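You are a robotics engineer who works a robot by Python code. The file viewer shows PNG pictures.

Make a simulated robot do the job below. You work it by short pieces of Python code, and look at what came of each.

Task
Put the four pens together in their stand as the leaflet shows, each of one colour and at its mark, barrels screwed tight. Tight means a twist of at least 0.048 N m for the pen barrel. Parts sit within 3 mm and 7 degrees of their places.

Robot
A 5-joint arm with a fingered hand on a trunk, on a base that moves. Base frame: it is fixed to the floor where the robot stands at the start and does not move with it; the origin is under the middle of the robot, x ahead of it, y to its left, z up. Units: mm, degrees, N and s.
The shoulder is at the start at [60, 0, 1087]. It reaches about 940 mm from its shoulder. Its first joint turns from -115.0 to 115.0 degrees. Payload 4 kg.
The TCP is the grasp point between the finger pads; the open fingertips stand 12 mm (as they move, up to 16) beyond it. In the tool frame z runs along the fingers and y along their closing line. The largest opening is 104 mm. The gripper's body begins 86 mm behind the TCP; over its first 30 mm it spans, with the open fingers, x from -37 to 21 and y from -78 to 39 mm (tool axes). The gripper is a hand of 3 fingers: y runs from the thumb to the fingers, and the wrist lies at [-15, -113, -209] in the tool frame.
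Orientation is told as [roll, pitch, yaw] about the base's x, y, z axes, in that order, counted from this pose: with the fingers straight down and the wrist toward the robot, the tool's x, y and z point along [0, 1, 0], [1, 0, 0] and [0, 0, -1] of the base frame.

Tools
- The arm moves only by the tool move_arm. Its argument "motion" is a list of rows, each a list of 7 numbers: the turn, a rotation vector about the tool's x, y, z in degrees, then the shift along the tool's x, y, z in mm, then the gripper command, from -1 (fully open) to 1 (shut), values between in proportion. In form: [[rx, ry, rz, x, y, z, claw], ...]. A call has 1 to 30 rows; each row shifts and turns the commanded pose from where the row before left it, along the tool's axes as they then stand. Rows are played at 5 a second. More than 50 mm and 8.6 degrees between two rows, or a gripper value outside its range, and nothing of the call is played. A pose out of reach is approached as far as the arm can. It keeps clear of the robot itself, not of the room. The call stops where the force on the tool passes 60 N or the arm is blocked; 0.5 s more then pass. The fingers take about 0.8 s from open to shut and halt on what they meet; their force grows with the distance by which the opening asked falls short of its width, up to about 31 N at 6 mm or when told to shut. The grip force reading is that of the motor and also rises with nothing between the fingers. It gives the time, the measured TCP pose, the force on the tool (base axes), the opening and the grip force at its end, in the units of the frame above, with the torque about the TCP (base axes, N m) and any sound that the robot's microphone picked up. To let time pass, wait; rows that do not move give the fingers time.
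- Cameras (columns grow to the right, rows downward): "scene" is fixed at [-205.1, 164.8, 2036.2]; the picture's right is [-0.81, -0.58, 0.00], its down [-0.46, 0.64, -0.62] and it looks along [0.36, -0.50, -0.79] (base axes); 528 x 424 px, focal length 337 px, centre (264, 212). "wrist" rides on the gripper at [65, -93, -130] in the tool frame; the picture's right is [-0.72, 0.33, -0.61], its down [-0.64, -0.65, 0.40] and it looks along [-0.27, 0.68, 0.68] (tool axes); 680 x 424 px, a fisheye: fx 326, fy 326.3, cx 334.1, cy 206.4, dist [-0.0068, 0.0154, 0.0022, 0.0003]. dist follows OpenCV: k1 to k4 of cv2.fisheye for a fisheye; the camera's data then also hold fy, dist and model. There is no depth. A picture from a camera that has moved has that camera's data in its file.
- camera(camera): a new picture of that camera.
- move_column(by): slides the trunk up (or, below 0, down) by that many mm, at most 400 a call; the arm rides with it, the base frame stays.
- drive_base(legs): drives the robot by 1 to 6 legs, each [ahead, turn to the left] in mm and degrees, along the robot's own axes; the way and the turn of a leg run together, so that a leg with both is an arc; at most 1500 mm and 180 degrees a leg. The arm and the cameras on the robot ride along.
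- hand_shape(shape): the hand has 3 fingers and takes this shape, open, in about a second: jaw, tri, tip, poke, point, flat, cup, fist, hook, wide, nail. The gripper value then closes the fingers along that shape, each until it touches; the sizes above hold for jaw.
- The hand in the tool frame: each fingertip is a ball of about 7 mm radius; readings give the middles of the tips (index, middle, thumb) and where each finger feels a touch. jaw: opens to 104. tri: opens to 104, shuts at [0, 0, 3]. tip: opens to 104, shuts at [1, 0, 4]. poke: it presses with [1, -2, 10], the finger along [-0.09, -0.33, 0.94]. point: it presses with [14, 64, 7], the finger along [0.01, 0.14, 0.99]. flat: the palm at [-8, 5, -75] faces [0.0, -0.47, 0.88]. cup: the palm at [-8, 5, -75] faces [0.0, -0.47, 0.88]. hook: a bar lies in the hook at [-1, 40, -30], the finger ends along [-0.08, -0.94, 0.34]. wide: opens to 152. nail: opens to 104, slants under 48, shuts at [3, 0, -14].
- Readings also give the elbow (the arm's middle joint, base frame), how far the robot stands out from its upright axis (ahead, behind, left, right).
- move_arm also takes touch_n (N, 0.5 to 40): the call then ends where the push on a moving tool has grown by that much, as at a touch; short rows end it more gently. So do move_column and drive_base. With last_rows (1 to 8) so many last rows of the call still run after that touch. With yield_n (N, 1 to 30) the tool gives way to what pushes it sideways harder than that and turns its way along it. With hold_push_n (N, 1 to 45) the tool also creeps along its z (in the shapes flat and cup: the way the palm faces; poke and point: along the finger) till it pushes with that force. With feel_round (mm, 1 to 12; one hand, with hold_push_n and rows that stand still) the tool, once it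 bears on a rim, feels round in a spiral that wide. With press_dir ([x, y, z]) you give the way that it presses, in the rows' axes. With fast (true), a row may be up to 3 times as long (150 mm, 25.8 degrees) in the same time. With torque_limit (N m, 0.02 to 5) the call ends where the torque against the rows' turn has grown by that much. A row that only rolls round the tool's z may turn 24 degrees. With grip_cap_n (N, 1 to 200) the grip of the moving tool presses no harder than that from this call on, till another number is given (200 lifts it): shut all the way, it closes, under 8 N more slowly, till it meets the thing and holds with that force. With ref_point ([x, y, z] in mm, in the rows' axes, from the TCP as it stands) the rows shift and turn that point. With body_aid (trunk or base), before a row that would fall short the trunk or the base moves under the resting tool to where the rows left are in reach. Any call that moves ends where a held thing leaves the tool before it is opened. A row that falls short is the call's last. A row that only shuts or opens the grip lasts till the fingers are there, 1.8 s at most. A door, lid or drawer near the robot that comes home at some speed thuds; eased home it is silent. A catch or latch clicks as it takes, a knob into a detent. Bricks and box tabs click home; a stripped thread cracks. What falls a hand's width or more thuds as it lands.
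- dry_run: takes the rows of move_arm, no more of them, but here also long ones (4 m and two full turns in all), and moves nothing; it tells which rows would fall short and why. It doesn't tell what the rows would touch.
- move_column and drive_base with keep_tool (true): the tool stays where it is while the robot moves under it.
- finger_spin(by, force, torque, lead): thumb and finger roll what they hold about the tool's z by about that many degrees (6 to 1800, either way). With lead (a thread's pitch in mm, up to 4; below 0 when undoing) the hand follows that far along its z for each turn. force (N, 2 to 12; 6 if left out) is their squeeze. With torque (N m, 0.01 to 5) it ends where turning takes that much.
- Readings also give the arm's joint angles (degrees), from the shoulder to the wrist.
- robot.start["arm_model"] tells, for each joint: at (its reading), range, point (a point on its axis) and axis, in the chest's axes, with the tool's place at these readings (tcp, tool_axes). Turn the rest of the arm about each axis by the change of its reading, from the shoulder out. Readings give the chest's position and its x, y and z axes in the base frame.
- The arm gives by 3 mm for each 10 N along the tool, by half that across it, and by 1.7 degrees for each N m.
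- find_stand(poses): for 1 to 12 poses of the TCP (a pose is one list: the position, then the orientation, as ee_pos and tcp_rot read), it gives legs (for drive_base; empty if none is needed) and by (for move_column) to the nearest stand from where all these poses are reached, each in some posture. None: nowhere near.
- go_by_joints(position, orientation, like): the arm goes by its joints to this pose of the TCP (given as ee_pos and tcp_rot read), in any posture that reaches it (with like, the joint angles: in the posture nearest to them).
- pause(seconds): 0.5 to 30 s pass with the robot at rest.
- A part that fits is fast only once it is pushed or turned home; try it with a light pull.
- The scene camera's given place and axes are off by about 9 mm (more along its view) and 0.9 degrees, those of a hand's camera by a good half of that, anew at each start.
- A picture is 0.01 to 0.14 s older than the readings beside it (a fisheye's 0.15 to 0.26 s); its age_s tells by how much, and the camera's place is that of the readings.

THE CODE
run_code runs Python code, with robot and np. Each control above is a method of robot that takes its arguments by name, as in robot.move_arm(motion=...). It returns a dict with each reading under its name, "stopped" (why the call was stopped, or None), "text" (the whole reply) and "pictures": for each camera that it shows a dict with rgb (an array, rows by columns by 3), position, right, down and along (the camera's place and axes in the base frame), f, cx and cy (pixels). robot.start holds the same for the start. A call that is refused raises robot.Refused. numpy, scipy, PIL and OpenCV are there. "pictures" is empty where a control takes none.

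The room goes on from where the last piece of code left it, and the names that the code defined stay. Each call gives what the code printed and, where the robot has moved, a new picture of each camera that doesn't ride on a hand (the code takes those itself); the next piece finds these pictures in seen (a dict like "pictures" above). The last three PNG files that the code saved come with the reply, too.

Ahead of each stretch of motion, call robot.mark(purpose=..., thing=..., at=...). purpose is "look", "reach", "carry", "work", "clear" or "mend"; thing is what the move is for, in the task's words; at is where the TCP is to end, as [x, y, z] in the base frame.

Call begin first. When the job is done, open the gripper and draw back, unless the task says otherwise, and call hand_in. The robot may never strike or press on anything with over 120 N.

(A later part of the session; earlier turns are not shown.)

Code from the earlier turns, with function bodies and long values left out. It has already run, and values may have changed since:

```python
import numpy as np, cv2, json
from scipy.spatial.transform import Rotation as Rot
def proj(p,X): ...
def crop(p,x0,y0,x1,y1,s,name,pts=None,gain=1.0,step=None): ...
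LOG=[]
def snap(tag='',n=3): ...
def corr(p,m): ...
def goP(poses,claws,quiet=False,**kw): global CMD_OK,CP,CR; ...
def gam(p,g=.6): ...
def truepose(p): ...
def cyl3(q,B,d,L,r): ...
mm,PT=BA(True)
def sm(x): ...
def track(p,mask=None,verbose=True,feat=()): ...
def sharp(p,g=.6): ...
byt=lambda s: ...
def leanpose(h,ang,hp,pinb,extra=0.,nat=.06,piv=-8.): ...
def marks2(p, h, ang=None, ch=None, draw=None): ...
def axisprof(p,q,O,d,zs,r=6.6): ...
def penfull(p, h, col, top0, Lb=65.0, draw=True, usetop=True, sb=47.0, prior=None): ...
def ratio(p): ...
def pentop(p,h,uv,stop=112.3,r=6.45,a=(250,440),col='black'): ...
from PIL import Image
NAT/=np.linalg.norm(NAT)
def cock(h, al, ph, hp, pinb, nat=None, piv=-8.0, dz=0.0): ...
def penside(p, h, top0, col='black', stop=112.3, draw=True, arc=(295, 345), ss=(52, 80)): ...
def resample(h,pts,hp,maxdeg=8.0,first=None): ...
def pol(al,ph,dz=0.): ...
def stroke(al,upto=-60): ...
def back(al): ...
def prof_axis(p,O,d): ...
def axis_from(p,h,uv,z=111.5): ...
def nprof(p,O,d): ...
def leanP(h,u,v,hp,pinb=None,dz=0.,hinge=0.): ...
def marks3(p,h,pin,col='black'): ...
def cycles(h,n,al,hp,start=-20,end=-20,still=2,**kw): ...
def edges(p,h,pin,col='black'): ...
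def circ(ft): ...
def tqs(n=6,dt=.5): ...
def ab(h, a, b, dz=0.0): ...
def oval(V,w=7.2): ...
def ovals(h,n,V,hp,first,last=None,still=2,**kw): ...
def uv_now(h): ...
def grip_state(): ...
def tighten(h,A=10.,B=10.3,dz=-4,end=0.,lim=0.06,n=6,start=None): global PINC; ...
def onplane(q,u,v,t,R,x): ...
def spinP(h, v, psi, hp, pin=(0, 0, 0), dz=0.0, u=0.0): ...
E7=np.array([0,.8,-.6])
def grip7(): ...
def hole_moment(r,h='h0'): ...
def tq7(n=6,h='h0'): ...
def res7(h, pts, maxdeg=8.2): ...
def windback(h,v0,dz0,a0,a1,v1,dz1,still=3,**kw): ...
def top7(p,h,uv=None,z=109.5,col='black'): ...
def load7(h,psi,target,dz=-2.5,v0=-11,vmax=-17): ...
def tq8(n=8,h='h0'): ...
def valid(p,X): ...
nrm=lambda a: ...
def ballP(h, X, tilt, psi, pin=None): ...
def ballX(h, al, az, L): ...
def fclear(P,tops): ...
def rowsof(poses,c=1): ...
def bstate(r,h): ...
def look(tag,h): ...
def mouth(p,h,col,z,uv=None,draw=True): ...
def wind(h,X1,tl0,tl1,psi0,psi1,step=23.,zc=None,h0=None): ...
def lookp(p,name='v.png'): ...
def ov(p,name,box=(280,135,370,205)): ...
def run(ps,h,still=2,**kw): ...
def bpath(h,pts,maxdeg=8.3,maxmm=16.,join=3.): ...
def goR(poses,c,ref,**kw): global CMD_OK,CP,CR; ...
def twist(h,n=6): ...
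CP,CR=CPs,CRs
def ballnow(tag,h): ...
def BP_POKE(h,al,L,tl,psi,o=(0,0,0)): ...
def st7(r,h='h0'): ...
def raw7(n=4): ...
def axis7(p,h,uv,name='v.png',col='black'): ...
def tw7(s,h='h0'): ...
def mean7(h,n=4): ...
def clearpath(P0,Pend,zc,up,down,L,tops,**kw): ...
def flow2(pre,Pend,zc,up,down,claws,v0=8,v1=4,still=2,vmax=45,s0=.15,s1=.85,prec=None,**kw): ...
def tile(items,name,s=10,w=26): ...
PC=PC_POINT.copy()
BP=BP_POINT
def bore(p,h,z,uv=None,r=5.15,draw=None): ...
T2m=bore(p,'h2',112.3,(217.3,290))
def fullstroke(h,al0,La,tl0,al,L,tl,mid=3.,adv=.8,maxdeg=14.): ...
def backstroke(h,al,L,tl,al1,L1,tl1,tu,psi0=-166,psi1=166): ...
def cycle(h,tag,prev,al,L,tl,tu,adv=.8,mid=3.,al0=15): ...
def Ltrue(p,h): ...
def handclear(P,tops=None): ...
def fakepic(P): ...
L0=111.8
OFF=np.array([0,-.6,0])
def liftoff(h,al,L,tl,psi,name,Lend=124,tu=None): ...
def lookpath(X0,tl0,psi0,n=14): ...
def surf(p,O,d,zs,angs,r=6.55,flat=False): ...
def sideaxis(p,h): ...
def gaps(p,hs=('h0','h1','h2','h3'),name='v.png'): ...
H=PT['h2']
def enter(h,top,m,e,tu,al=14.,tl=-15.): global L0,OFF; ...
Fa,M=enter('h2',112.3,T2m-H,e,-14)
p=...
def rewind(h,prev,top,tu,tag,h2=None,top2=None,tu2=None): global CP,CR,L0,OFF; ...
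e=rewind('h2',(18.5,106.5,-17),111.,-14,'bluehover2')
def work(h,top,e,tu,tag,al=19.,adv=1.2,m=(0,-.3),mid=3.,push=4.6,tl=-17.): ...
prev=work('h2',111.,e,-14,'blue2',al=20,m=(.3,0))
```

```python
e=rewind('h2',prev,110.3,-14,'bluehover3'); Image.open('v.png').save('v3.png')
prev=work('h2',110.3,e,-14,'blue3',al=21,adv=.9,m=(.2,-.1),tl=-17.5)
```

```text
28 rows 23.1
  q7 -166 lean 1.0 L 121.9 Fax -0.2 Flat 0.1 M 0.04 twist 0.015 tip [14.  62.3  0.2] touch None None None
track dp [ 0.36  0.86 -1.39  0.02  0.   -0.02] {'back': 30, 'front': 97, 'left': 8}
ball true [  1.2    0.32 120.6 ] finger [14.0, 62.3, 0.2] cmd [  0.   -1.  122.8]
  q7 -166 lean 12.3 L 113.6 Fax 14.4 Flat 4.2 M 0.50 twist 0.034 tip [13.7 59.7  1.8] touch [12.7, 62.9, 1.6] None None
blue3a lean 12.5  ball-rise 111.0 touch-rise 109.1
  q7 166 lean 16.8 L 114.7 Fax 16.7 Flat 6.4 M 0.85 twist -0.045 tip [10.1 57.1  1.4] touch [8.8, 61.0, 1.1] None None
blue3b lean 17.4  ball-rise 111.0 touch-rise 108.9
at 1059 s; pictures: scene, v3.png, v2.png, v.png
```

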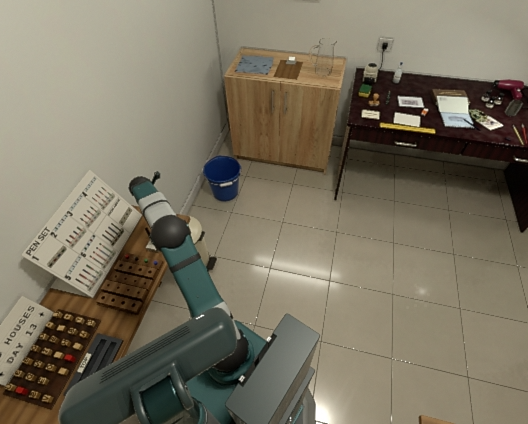

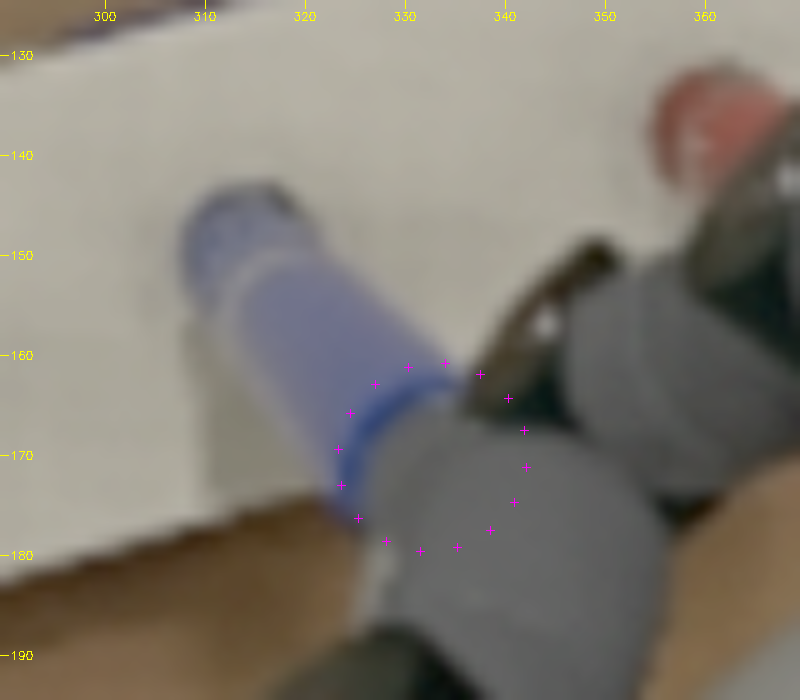

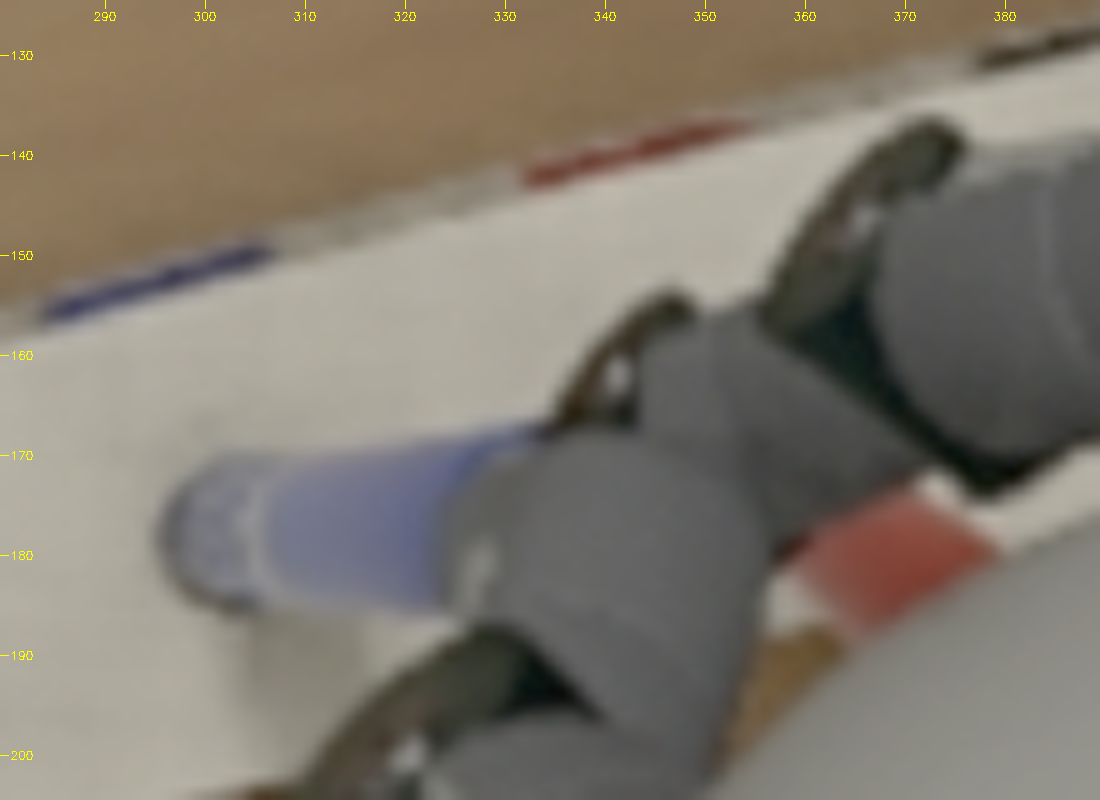

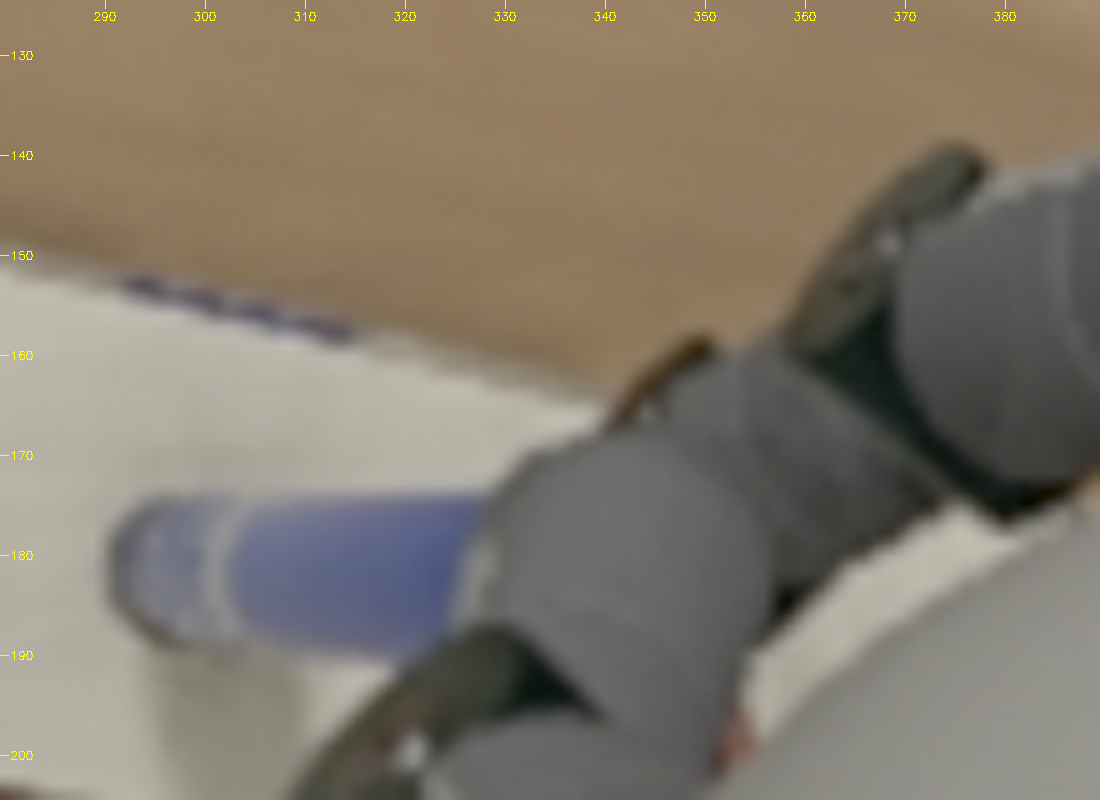

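```python
for t in ['Dblack_down','Dblack_spin1b','Dblack_spin2','Dblack_press','Dblack_lean2','Dblack_spin3','upr','g0','c1','c2','upr2','tri3','k1','k2','k3','k4','k5','k6','k7','k8','k9','k10','k11','k12','k13','k14']:
    pp=byt(t); s=pp['st']
    try:
        if 'dp' not in pp: track(pp,verbose=False)
        tc=[a for a in s['touch'] if a is not None]
        pin=np.r_[circ(s['fingertips'])[:2],3.5] if s['shape']=='tri' else np.r_[np.mean(tc,0)[:2],3.5]
        print(s['time'],s['shape'],end=' '); edges(pp,'h0',pin)
    except Exception as ex: print(t,'x',ex)
# spin about the pen in one stroke of method A
path=stroke(13.5); pts=np.array(path,float); D=[]
for a,b in zip(pts[:-1],pts[1:]): D+=[a+(b-a)*k/5 for k in range(5)]
Ps=[leanP('h0',x[0],x[1],85,dz=x[2]) for x in D]; tot=0;tot2=0
for x,a,b in zip(D,Ps[:-1],Ps[1:]):
    w=Rot.from_matrix(b[1]@a[1].T).as_rotvec(degrees=True)@(a[1]@NAT); tot+=w; tot2+=w*(np.hypot(*x[:2])>10)
print('spin per stroke',tot,tot2)
```

```text
297.4 tip Dblack_down cap 13.56 bandlow 37.67 bandtop 45.90  top-cap 32.33 width 8.22
316.0 tip Dblack_spin1b cap 13.98 bandlow 37.30 bandtop 46.92  top-cap 32.94 width 9.62
342.3 tip Dblack_spin2 cap 14.69 bandlow 37.75 bandtop 47.49  top-cap 32.80 width 9.74
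352.4 tip Dblack_press cap 13.55 bandlow 38.51 bandtop 45.63  top-cap 32.08 width 7.12
359.3 tip Dblack_lean2 cap 15.08 bandlow 38.64 bandtop 47.44  top-cap 32.35 width 8.80
369.2 tip Dblack_spin3 cap 15.12 bandlow 40.48 bandtop 47.92  top-cap 32.80 width 7.44
386.6 tip upr cap 14.51 bandlow 39.34 bandtop 47.14  top-cap 32.62 width 7.79
402.6 tip g0 cap 15.30 bandlow 37.84 bandtop 47.20  top-cap 31.90 width 9.36
408.6 tip c1 cap 14.39 bandlow 37.17 bandtop 46.28  top-cap 31.89 width 9.11
425.3 tip c2 cap 13.90 bandlow 35.82 bandtop 44.56  top-cap 30.66 width 8.74
426.8 tip upr2 cap 14.42 bandlow 38.51 bandtop 45.54  top-cap 31.12 width 7.02
451.3 tri tri3 cap 14.14 bandlow 38.76 bandtop 46.06  top-cap 31.92 width 7.30
455.6 tri k1 cap 14.86 bandlow 37.49 bandtop 46.74  top-cap 31.89 width 9.26
457.7 tri k2 cap 15.53 bandlow 39.81 bandtop 47.27  top-cap 31.74 width 7.46
478.7 tri k3 cap 15.26 bandlow 37.90 bandtop 46.14  top-cap 30.88 width 8.24
499.0 tri k4 cap 16.13 bandlow 38.95 bandtop 46.44  top-cap 30.31 width 7.49
504.5 tri k5 cap 10.45 bandlow 31.83 bandtop 40.21  top-cap 29.76 width 8.38
506.2 tri k6 cap 13.24 bandlow 36.20 bandtop 43.68  top-cap 30.44 width 7.49
518.4 tri k7 cap 14.47 bandlow 36.01 bandtop 44.04  top-cap 29.57 width 8.03
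526.8 tri k8 cap 14.89 bandlow 36.87 bandtop 45.14  top-cap 30.25 width 8.27
530.3 tri k9 cap 15.01 bandlow 37.83 bandtop 45.10  top-cap 30.09 width 7.28
596.9 tri k10 cap 13.83 bandlow 36.41 bandtop 43.88  top-cap 30.05 width 7.47
600.5 tri k11 cap 14.59 bandlow 37.30 bandtop 45.33  top-cap 30.74 width 8.03
611.3 tri k12 cap 11.35 bandlow 33.89 bandtop 41.97  top-cap 30.62 width 8.08
622.2 tri k13 cap 11.31 bandlow 33.47 bandtop 41.31  top-cap 30.00 width 7.84
623.6 tri k14 cap 15.70 bandlow 38.13 bandtop 45.72  top-cap 30.01 width 7.59
spin per stroke 21.64544175281126 26.929510536645466
at 1059 s; pictures: none, as the robot has not moved
```

```python
print([(s['time'],l) for s in LOG for l in s['text'].split('\n') if 'heard' in l or 'crack' in l])
e=rewind('h2',prev,110.2,-14,'bluehover4')
prev=work('h2',110.2,e,-14,'blue4',al=21,adv=.5,m=(.1,-.1),tl=-17.5,push=4.8)
if prev:
    e=rewind('h2',prev,109.8,-14,'bluehover5'); Image.open('v.png').save('v3.png')
    prev=work('h2',109.8,e,-14,'blue5',al=21,adv=.5,m=(.1,-.1),tl=-17.5,push=4.8)
```

```text
[(116.3, 'heard: snap'), (131.6, 'heard: snap'), (145.7, 'heard: snap'), (160.0, 'heard: snap'), (174.2, 'heard: snap'), (209.7, 'heard: snap'), (231.6, 'heard: snap'), (281.6, 'heard: snap')]
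28 rows 23.1
  q7 -166 lean 0.3 L 121.6 Fax 0.2 Flat 0.2 M 0.04 twist 0.020 tip [12.9 63.1 -0.5] touch None None None
track dp [-0.11  0.97 -0.46  0.02  0.01  0.  ] {'back': 27, 'front': 98, 'left': 7}
ball true [ -0.31   1.19 121.13] finger [12.9, 63.1, -0.5] cmd [  0.   -1.  122.7]
  q7 -166 lean 12.8 L 115.7 Fax 11.6 Flat 4.2 M 0.51 twist 0.002 tip [13.1 59.8  0.3] touch [13.5, 62.5, 2.0] None None
blue4a lean 13.0  ball-rise 112.1 touch-rise 109.1
  q7 165 lean 13.5 L 115.9 Fax 12.8 Flat 11.5 M 1.44 twist -0.033 tip [ 6.8 50.3  4. ] touch [4.1, 55.2, 7.5] None None
blue4b lean 13.9  ball-rise 112.2 touch-rise 106.4
28 rows 23.1
  q7 -166 lean 0.4 L 122.4 Fax -0.2 Flat 0.2 M 0.02 twist -0.024 tip [13.9 62.9 -0.1] touch None None None
track dp [ 0.17  0.69 -0.87  0.01  0.    0.03] {'back': 28, 'front': 98, 'left': 7}
ball true [  0.     0.26 121.61] finger [13.9, 62.9, -0.1] cmd [  0.   -1.  122.3]
  q7 -166 lean 10.2 L 114.7 Fax 12.2 Flat 7.4 M 0.91 twist 0.045 tip [12.6 57.1  1.2] touch [14.5, 61.4, 2.2] None None
blue5a lean 10.6  ball-rise 111.8 touch-rise 108.2
  q7 165 lean 8.8 L 116.0 Fax 15.4 Flat 8.5 M 1.11 twist -0.008 tip [10.1 53.3  1.6] touch [8.9, 60.4, 3.1] None None
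blue5b lean 9.2  ball-rise 113.0 touch-rise 107.2
at 1088 s; pictures: scene, v3.png, v2.png, v.png
```

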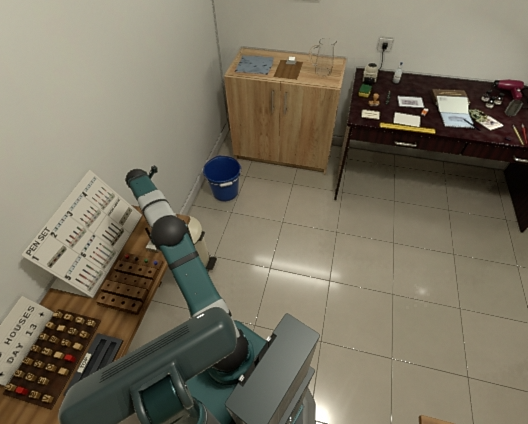

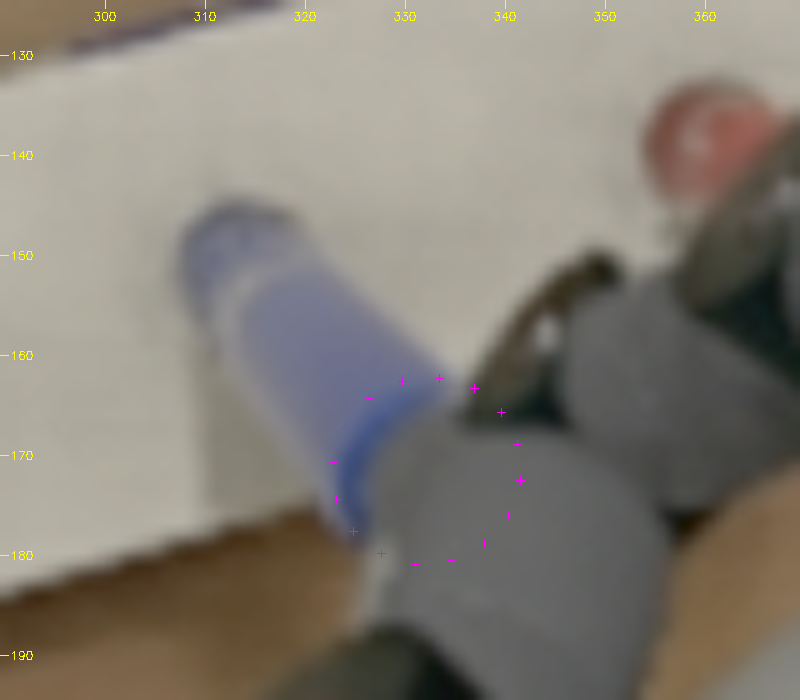

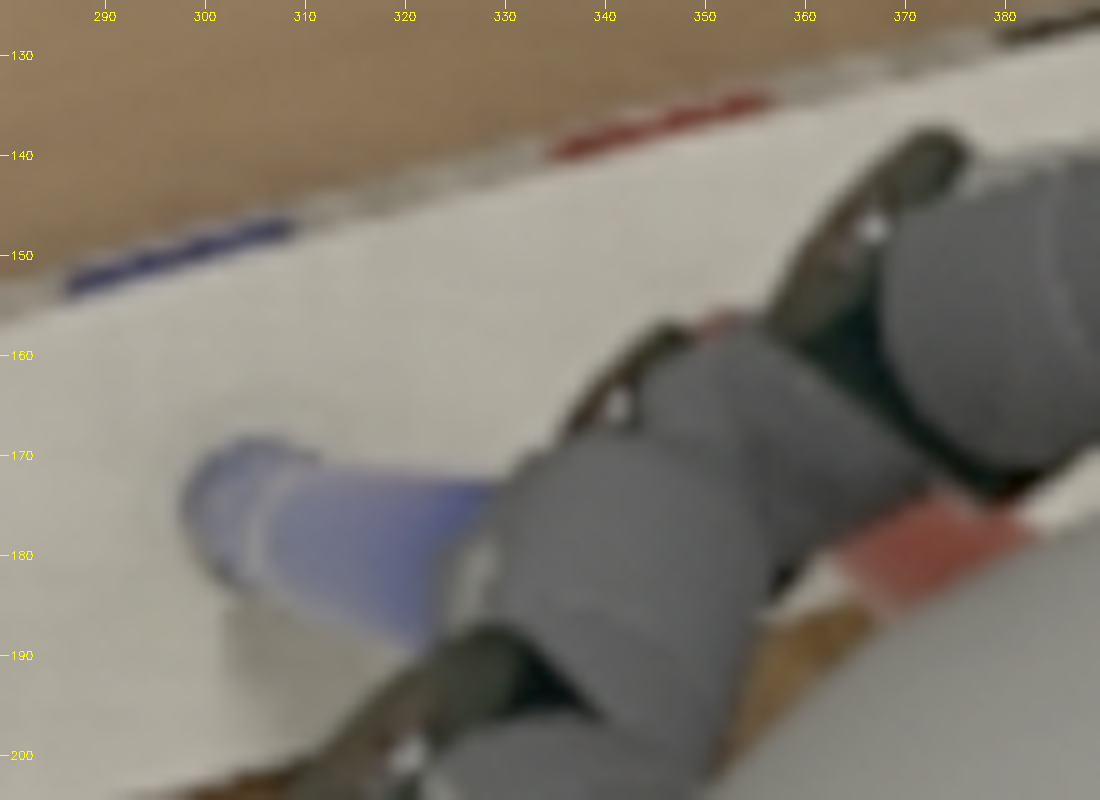

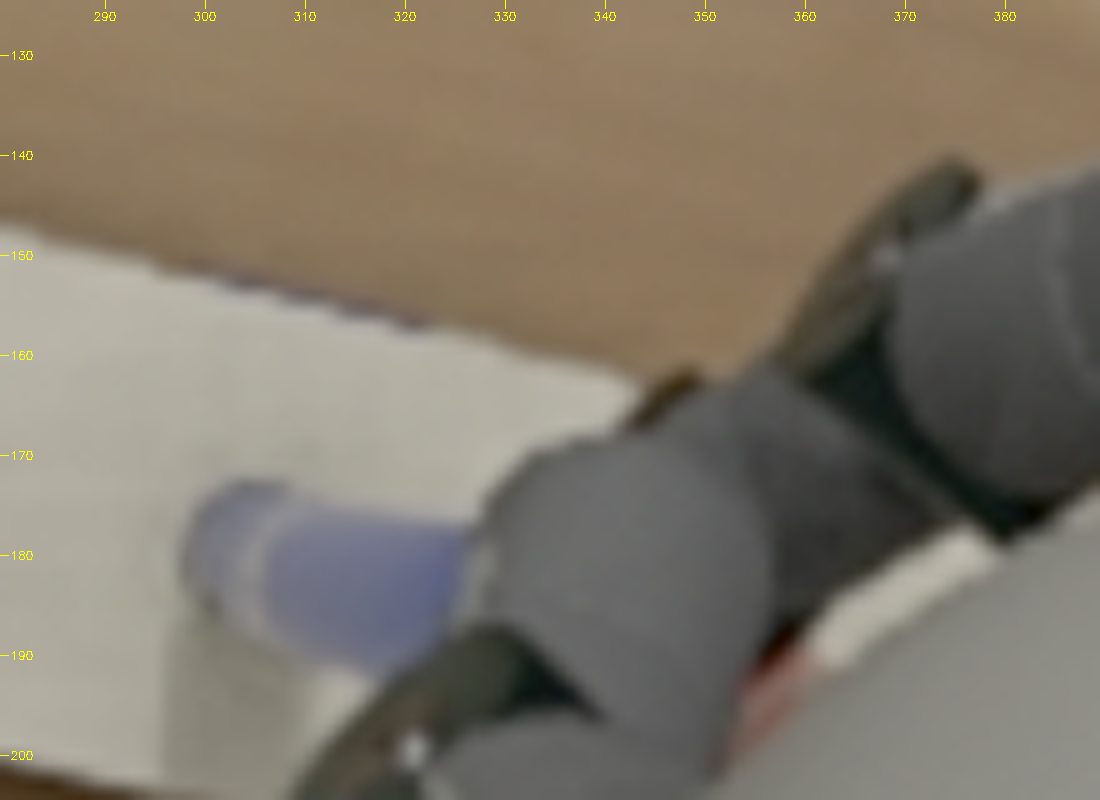

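```python
it=[]
for t,h in (('blue3b','h2'),('blue4b','h2'),('blue5b','h2'),('redspin6','h1'),('blackspin1','h0'),('tri_pull2','h0')):
    pp=byt(t); track(pp,verbose=False); q=corr(pp,mm); tt,R=truepose(pp); O=PT[h]+[0,0,-8]
    X=tt+R@(np.array(pp['st']['fingertips'][0]) if t[:3]!='tri' else np.array([-2.,0,0])+2.5*E7); d=(X-O)/np.linalg.norm(X-O); z0=8+7*np.hypot(*d[:2])
    it.append((pp,proj(q,O+55*d),np.vstack([cyl3(q,O+(z0+15)*d,d,0,6.9),cyl3(q,O+(z0+45)*d,d,0,6.55)])))
tile(it,'v.png',8)
```

```text
at 1088 s; pictures: v.png
```

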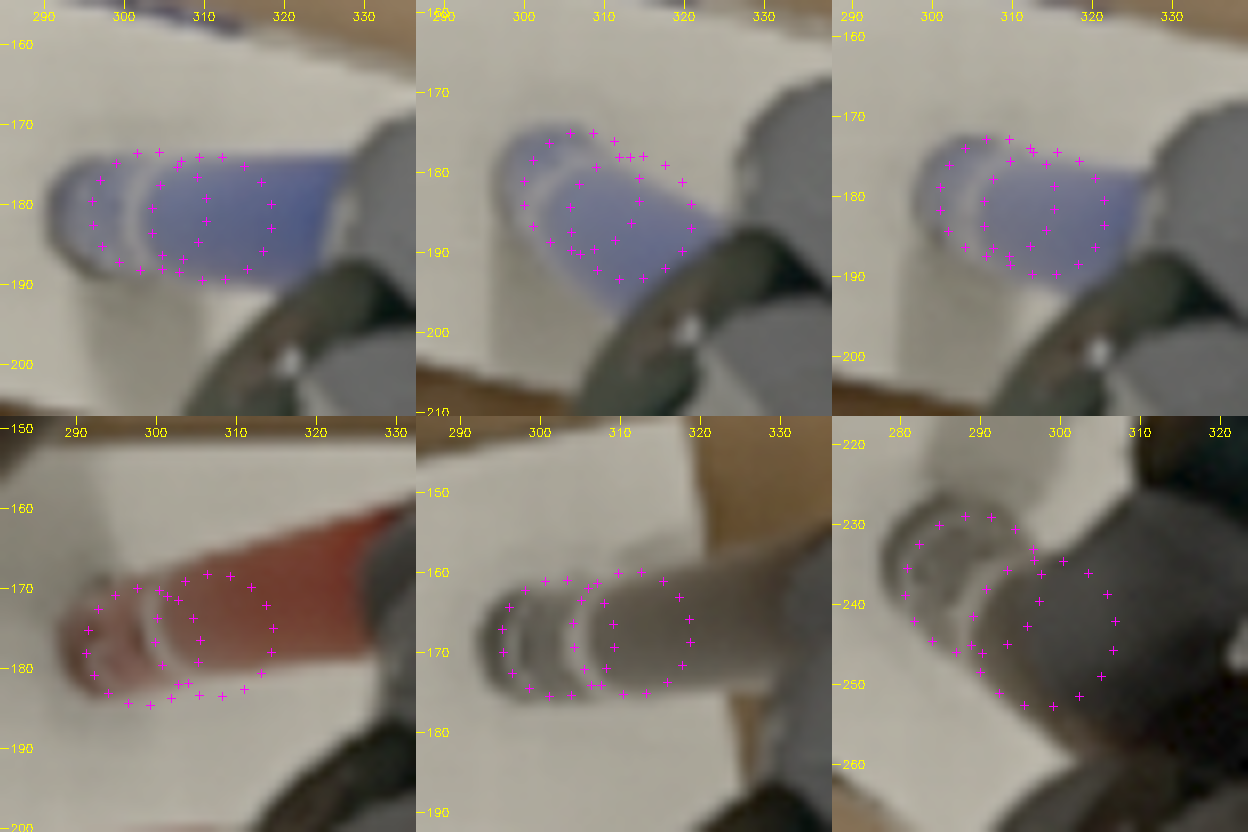

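```python
def final(h,top,e,tu,tag,m=(0,-.3),al=13.,push=5.6,tl=None):
    tl=tl or min(-12.,tu+3)
    Fa,M=enter(h,top,m,e,tu,al=12.6,tl=tl)
    if Fa<6: return None
    if M<.55: print('soft'); al,tl=19.5,-17.
    ps=bpath(h,[(12.6,top-3.2,tl,166),(al,top-push+.5,tl,140),(al+.7,top-push,tl,80),(al+2.5,top-push-1.6,tl,10)],maxdeg=12.,maxmm=20.); ok=run(ps,h,1,fast=True)
    if not ok: return None
    ps=bpath(h,[(al+2.5,top-push-1.6,tl,10),(al+2,top-push-1.6,tl,-40),(al+.3,top-push-.4,tl,-100),(al-.5,top-push,tl,-166)],maxdeg=12.,maxmm=20.); ok=run(ps,h,1,fast=True); p=snap(tag,3); lookp(p); Ltrue(p,h)
    return (al-.5,top-push,tl) if ok else None
e=rewind('h2',prev,109.5,-14,'bluehover6'); Image.open('v.png').save('v3.png')
prev=final('h2',109.5,e,-14,'blue6')
```

```text
27 rows 23.1
  q7 -166 lean 0.8 L 120.8 Fax 0.1 Flat 0.2 M 0.07 twist -0.018 tip [13.4 62.9  0.1] touch None None None
track dp [-0.03  0.35 -1.27  0.01  0.01 -0.07] {'back': 30, 'front': 97, 'left': 7}
ball true [ -0.71  -0.66 119.55] finger [13.4, 62.9, 0.1] cmd [  0.  -1. 122.]
  q7 -166 lean 8.7 L 113.5 Fax 14.3 Flat 7.7 M 0.86 twist -0.001 tip [12.5 58.3  2.1] touch [12.5, 62.0, 3.5] None None
  q7 -9 lean 7.1 L 112.1 Fax 17.8 Flat 4.1 M 0.48 twist 0.053 tip [20.3 70.5 -5. ] touch [19.9, 70.8, -2.9] None None
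  q7 165 lean 7.7 L 113.7 Fax 14.7 Flat 9.0 M 1.08 twist -0.000 tip [10.  55.1  1.9] touch [8.6, 59.4, 3.3] None None
blue6 lean 8.3  ball-rise 111.1 touch-rise 107.2
at 1104 s; pictures: scene, v3.png, v.png
```

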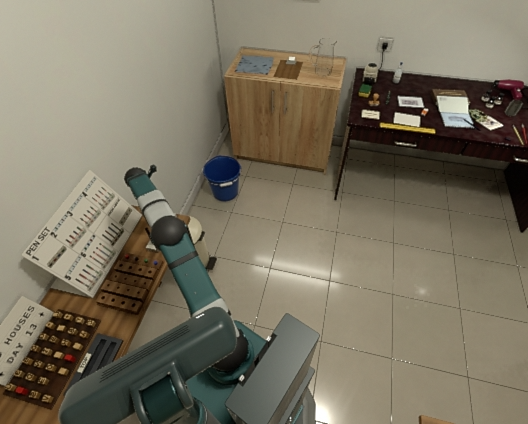

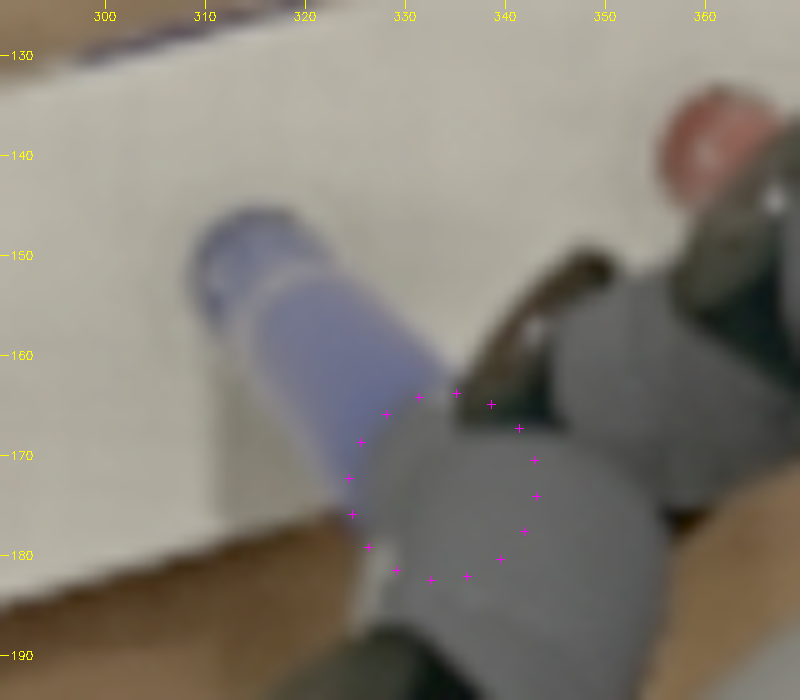

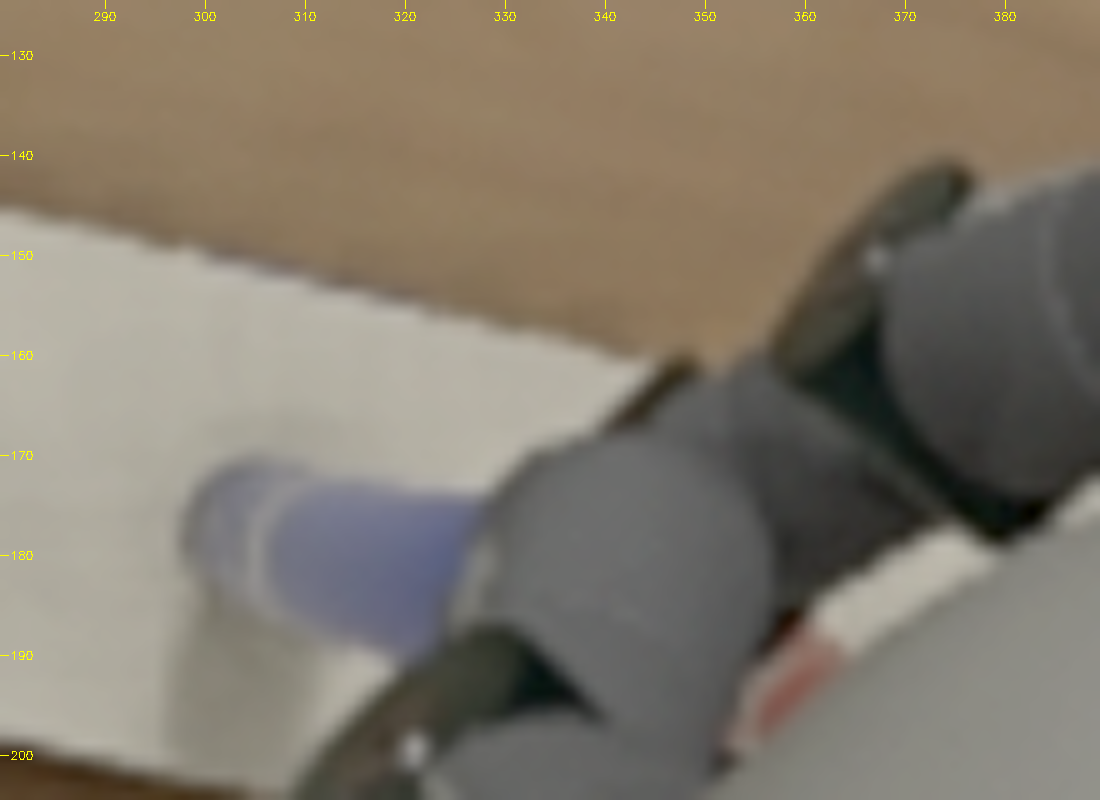

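```python
robot.mark(purpose='reach',thing='red pen barrel',at=[float(v) for v in ballP('h1',PT['h1']+[0,-1,123],-12,166)[0]])
e=rewind('h2',prev,109.3,-14,'redhover5','h1',110.4,-12); Image.open('v.png').save('v3.png')
```

```text
26 rows 23.2
  q7 -166 lean 2.2 L 119.9 Fax -0.4 Flat 0.1 M 0.04 twist 0.025 tip [14.7 63.3  0.7] touch None None None
track dp [-0.48  0.86 -1.29  0.02  0.01  0.01] {'back': 52, 'front': 98, 'left': 10}
ball true [ -0.19  -1.59 119.89] finger [14.7, 63.3, 0.7] cmd [  0.   -1.  122.9]
at 1109 s; pictures: scene, v.png, v3.png
```

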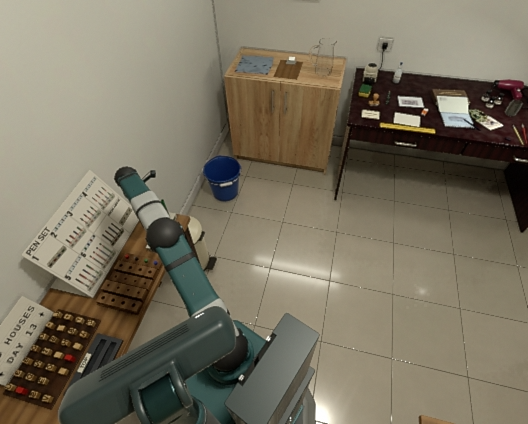

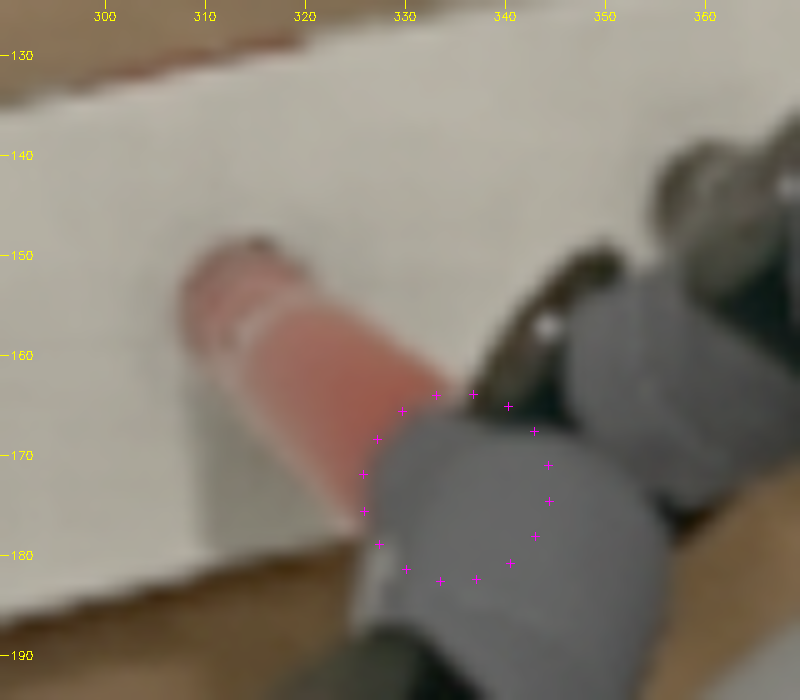

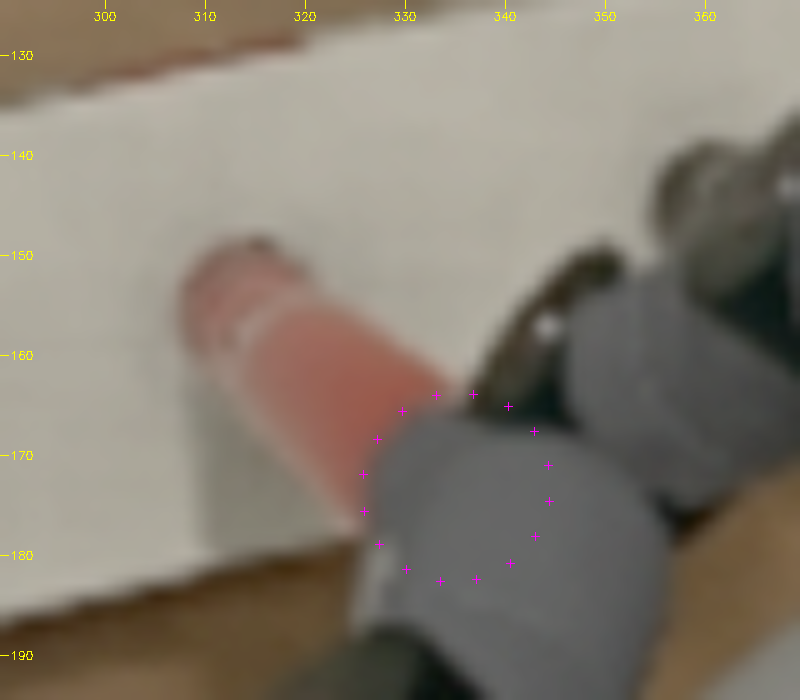

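```python
robot.mark(purpose='work',thing='red pen barrel',at=[float(v) for v in BP('h1',17,105,-16,-166)[0]])
prev=work('h1',110.4,e,-12,'red5',al=17.5,adv=.7,m=(.5,0),tl=-16)
if prev:
    e=rewind('h1',prev,109.8,-12,'redhover6'); Image.open('v.png').save('v3.png')
    prev=work('h1',109.8,e,-12,'red6',al=16,adv=.6,m=(.1,-.2),tl=-15)
```

```text
q7 -166 lean 12.6 L 115.1 Fax 14.6 Flat 3.8 M 0.50 twist -0.020 tip [12.8 60.8  1. ] touch [13.6, 63.3, 2.0] None None
red5a lean 12.6  ball-rise 111.1 touch-rise 108.7
  q7 165 lean 15.3 L 113.0 Fax 16.9 Flat 5.5 M 0.65 twist -0.047 tip [10.6 60.5  1.3] touch [9.6, 64.2, 1.2] None None
red5b lean 16.0  ball-rise 109.7 touch-rise 107.5
27 rows 23.2
  q7 -166 lean 0.3 L 121.9 Fax -0.4 Flat 0.4 M 0.04 twist -0.025 tip [12.3 62.8  0. ] touch None None None
track dp [-0.04  0.57 -1.63  0.01  0.    0.04] {'back': 52, 'front': 98, 'left': 9}
ball true [ -0.88  -0.08 120.04] finger [12.3, 62.8, 0.0] cmd [  0.   -1.  122.3]
  q7 -166 lean 12.2 L 113.5 Fax 13.2 Flat 4.0 M 0.45 twist 0.000 tip [13.6 60.4  1.5] touch [13.2, 63.0, 2.2] None None
red6a lean 12.5  ball-rise 110.2 touch-rise 108.0
  q7 165 lean 10.6 L 114.7 Fax 15.0 Flat 8.7 M 1.15 twist 0.014 tip [ 9.5 54.9  2.9] touch [8.6, 58.6, 2.7] None None
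red6b lean 11.1  ball-rise 110.5 touch-rise 108.2
at 1132 s; pictures: scene, v3.png, v2.png, v.png
```

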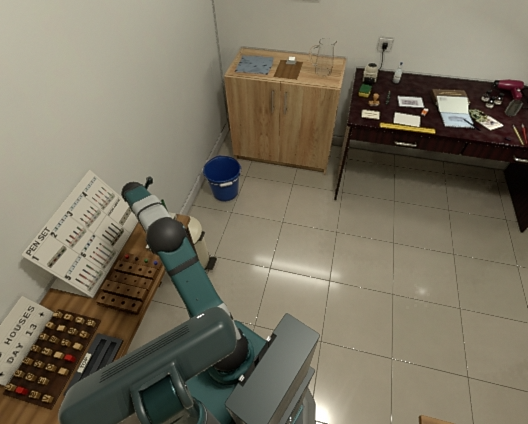

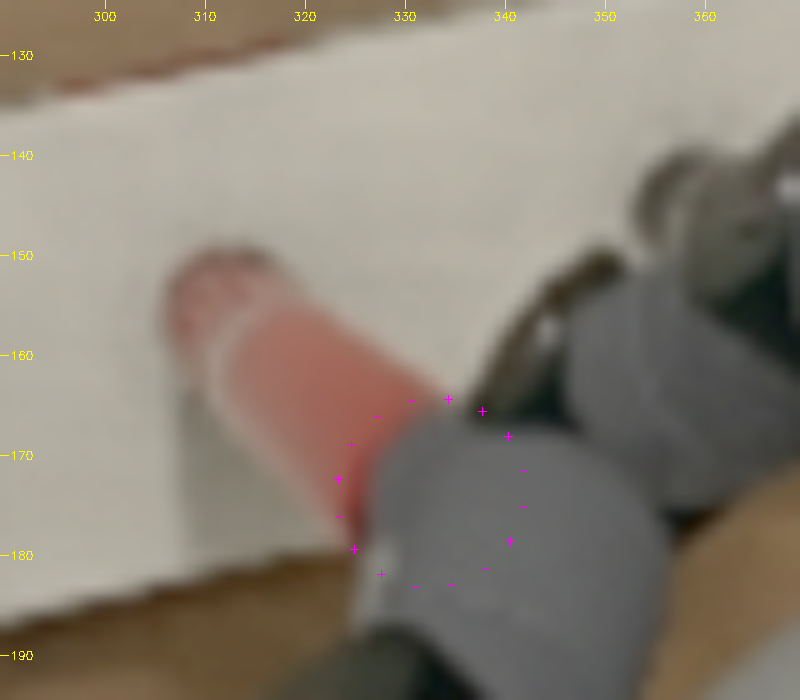

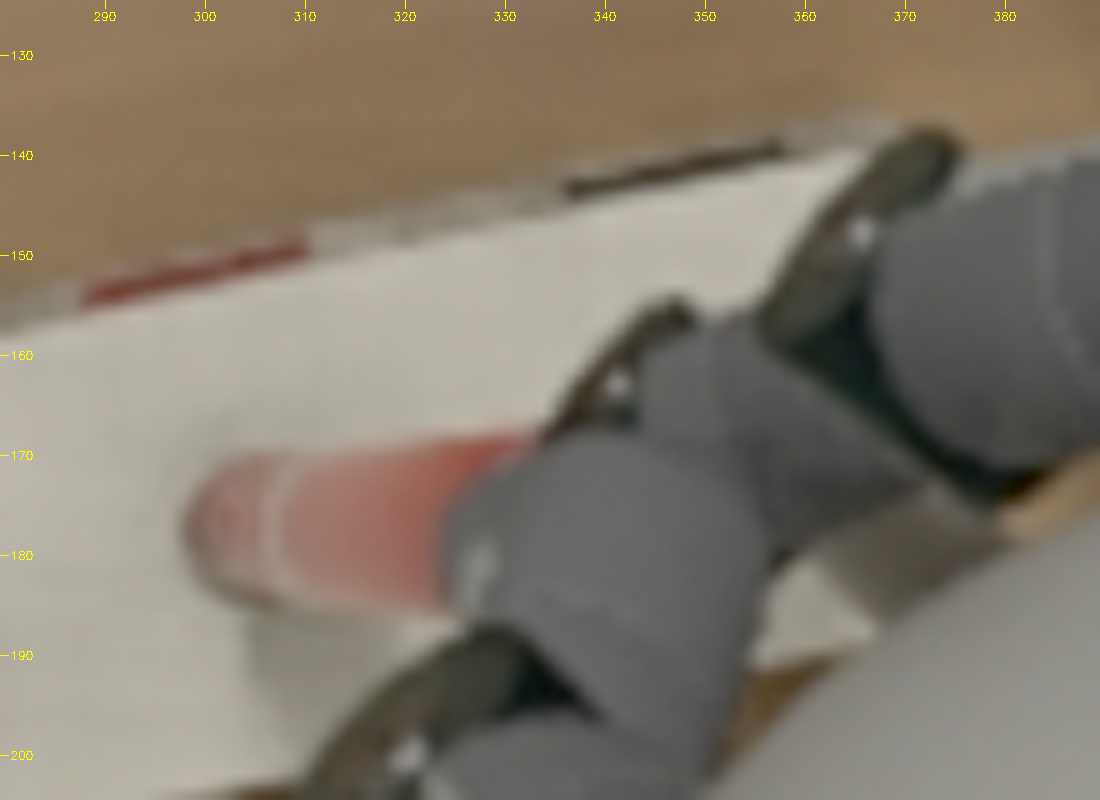

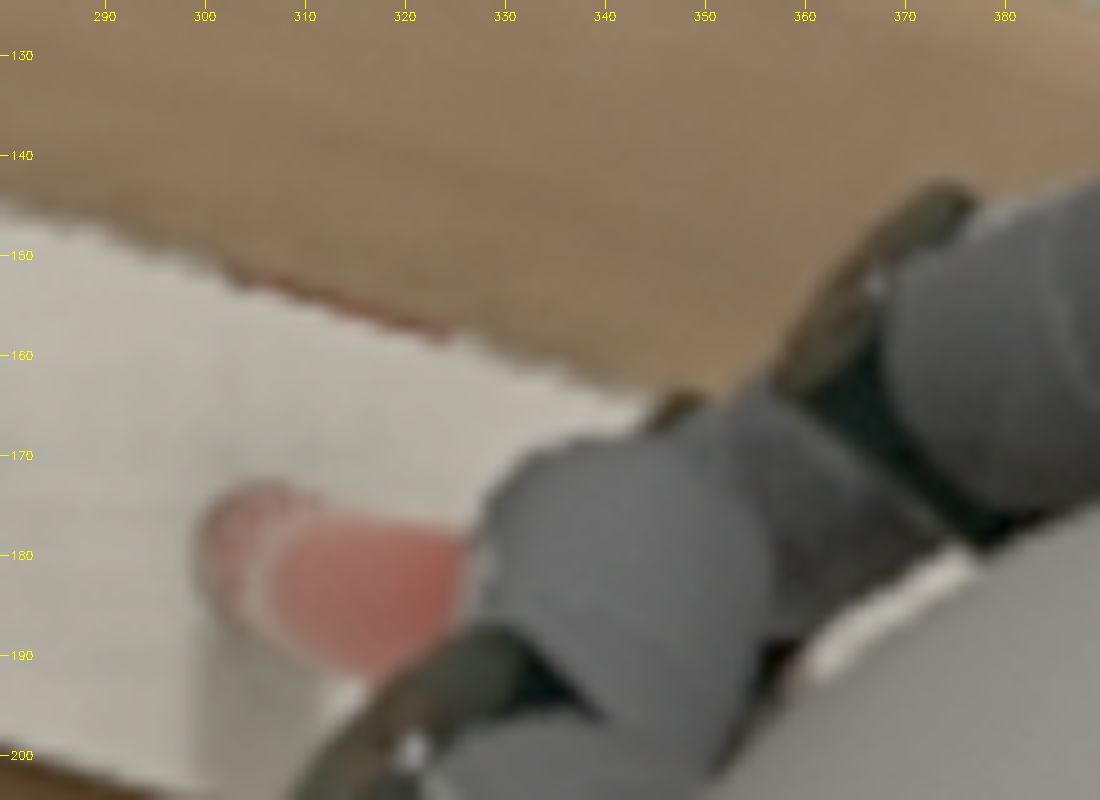

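```python
e=rewind('h1',prev,109.4,-12,'redhover7'); Image.open('v.png').save('v3.png')
prev=final('h1',109.4,e,-12,'red7',m=(.1,-.2),al=13.5)
```

```text
27 rows 23.2
  q7 -166 lean 1.3 L 122.0 Fax -0.1 Flat 0.2 M 0.04 twist 0.007 tip [14.3 62.1  0.2] touch None None None
track dp [-0.39 -0.17 -1.87  0.01  0.02 -0.16] {'back': 52, 'front': 98, 'left': 10}
ball true [  0.3   -1.03 119.53] finger [14.3, 62.1, 0.2] cmd [  0.   -1.  121.9]
  q7 -166 lean 8.7 L 112.9 Fax 15.2 Flat 6.7 M 0.77 twist 0.002 tip [11.8 57.5  2.4] touch [12.6, 62.0, 2.5] None None
  q7 -9 lean 9.1 L 113.1 Fax 19.9 Flat 3.7 M 0.41 twist -0.017 tip [18.2 69.3 -3.5] touch [17.8, 72.1, -3.3] None None
  q7 165 lean 8.3 L 112.7 Fax 18.8 Flat 6.9 M 0.81 twist -0.066 tip [10.1 57.1  3.7] touch [8.9, 60.0, 4.1] None None
red7 lean 9.0  ball-rise 109.8 touch-rise 107.6
at 1147 s; pictures: scene, v3.png, v.png
```

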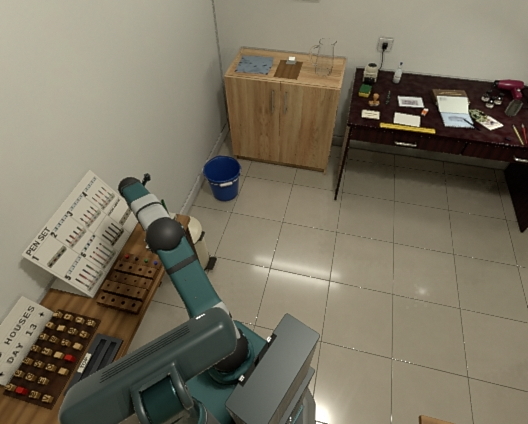

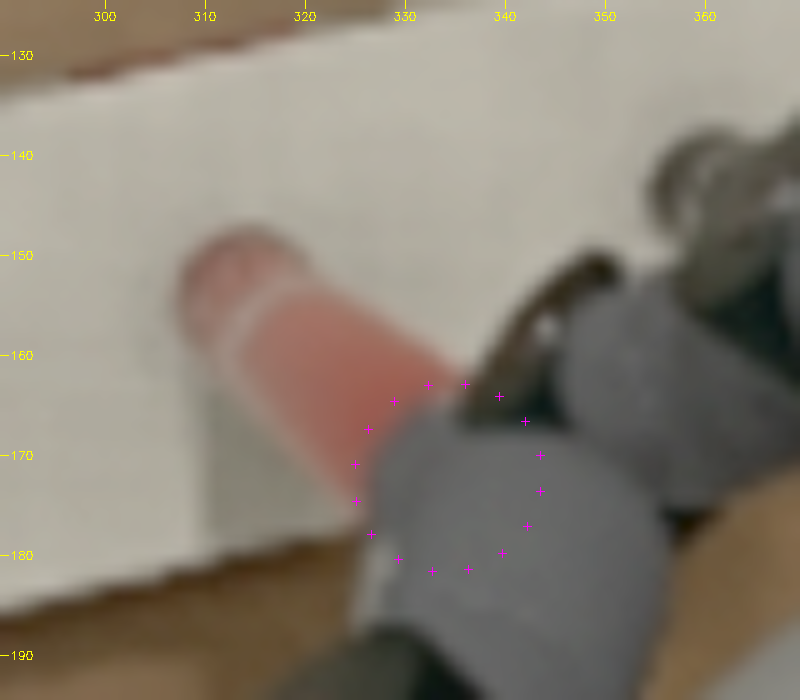

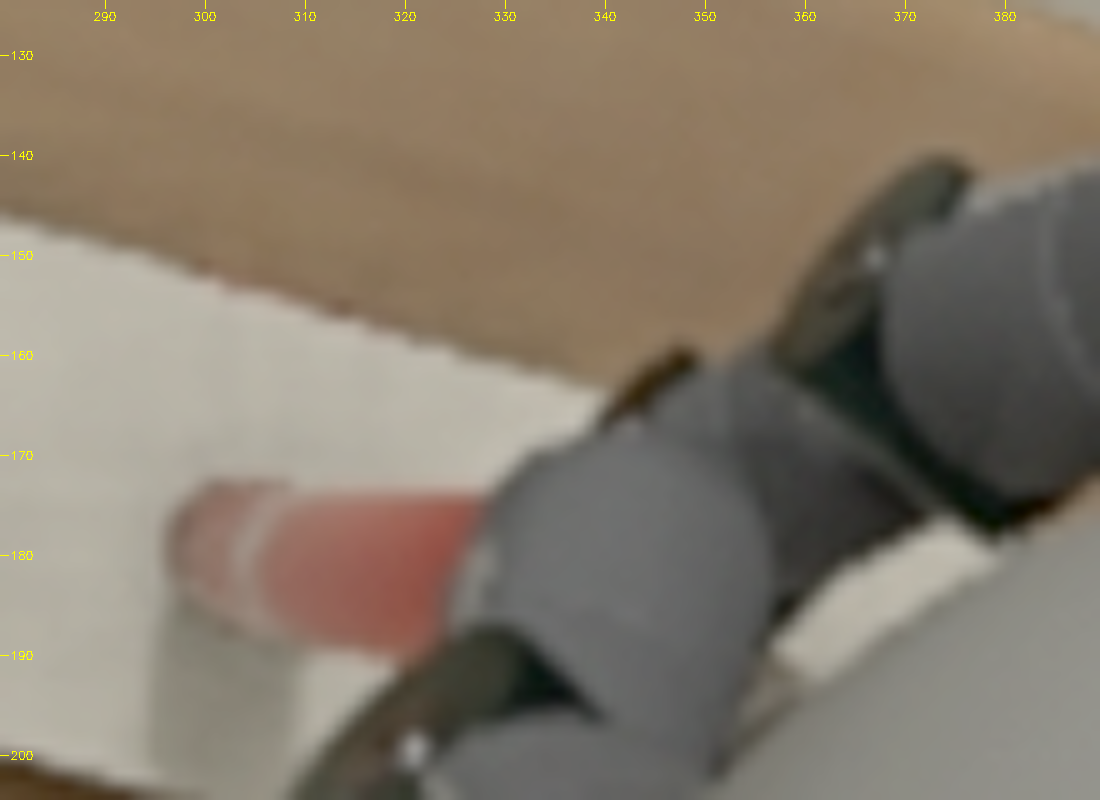

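```python
def final(h,top,e,tu,tag,m=(0,-.3),al=14.5,push=5.4,tl=None,mid=4.):
    tl=tl or min(-12.,tu+3)
    Fa,M=enter(h,top,m,e,tu,al=13.5,tl=tl)
    if Fa<6: return None
    if M<.55: print('soft'); al,tl,mid=19.5,-17.,2.5
    ps=bpath(h,[(13.5,top-3.2,tl,166),(al,top-push+.5,tl,140),(al+.3*mid,top-push,tl,80)],maxdeg=12.,maxmm=20.); ok=run(ps,h,0,fast=True)
    if not ok: return None
    ps=bpath(h,[(al+.3*mid,top-push,tl,80),(al+mid,top-push-1.4,tl,10),(al+.8*mid,top-push-1.6,tl,-50)],maxdeg=12.,maxmm=20.); ok=run(ps,h,0,fast=True)
    if not ok: return None
    ps=bpath(h,[(al+.8*mid,top-push-1.6,tl,-50),(al+.2*mid,top-push-.4,tl,-105),(al-.3,top-push,tl,-166)],maxdeg=12.,maxmm=20.); ok=run(ps,h,1,fast=True); p=snap(tag,3); lookp(p); Ltrue(p,h)
    return (al-.3,top-push,tl) if ok else None
e=rewind('h1',prev,109.3,-12,'redhover8'); Image.open('v.png').save('v3.png')
prev=final('h1',109.3,e,-12,'red8',m=(.1,-.2),al=15)
```

```text
27 rows 23.2
  q7 -166 lean 0.6 L 121.8 Fax 0.2 Flat 0.3 M 0.08 twist -0.018 tip [11.4 62.4 -0.5] touch None None None
track dp [-0.42  0.98 -1.06  0.02  0.01  0.05] {'back': 52, 'front': 98, 'left': 11}
ball true [ -1.31  -1.31 120.  ] finger [11.4, 62.4, -0.5] cmd [  0.   -1.  121.8]
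  q7 -166 lean 8.3 L 114.0 Fax 12.4 Flat 6.3 M 0.74 twist 0.001 tip [12.2 55.3  2.5] touch [12.8, 60.6, 2.8] None None
  q7 -78 lean 11.4 L 112.5 Fax 20.1 Flat 10.0 M 1.15 twist 0.034 tip [14.3 68.1 -3.8] touch [17.8, 69.7, -2.2] None None
  q7 49 lean 12.4 L 113.0 Fax 17.9 Flat 9.1 M 1.10 twist 0.013 tip [16.8 59.8  1.8] touch [14.5, 63.5, 1.0] None None
  q7 165 lean 9.8 L 113.8 Fax 18.0 Flat 8.2 M 1.02 twist 0.037 tip [10.1 56.6  2. ] touch [10.2, 60.6, 1.6] None None
red8 lean 10.4  ball-rise 110.7 touch-rise 108.4
at 1164 s; pictures: scene, v3.png, v.png
```

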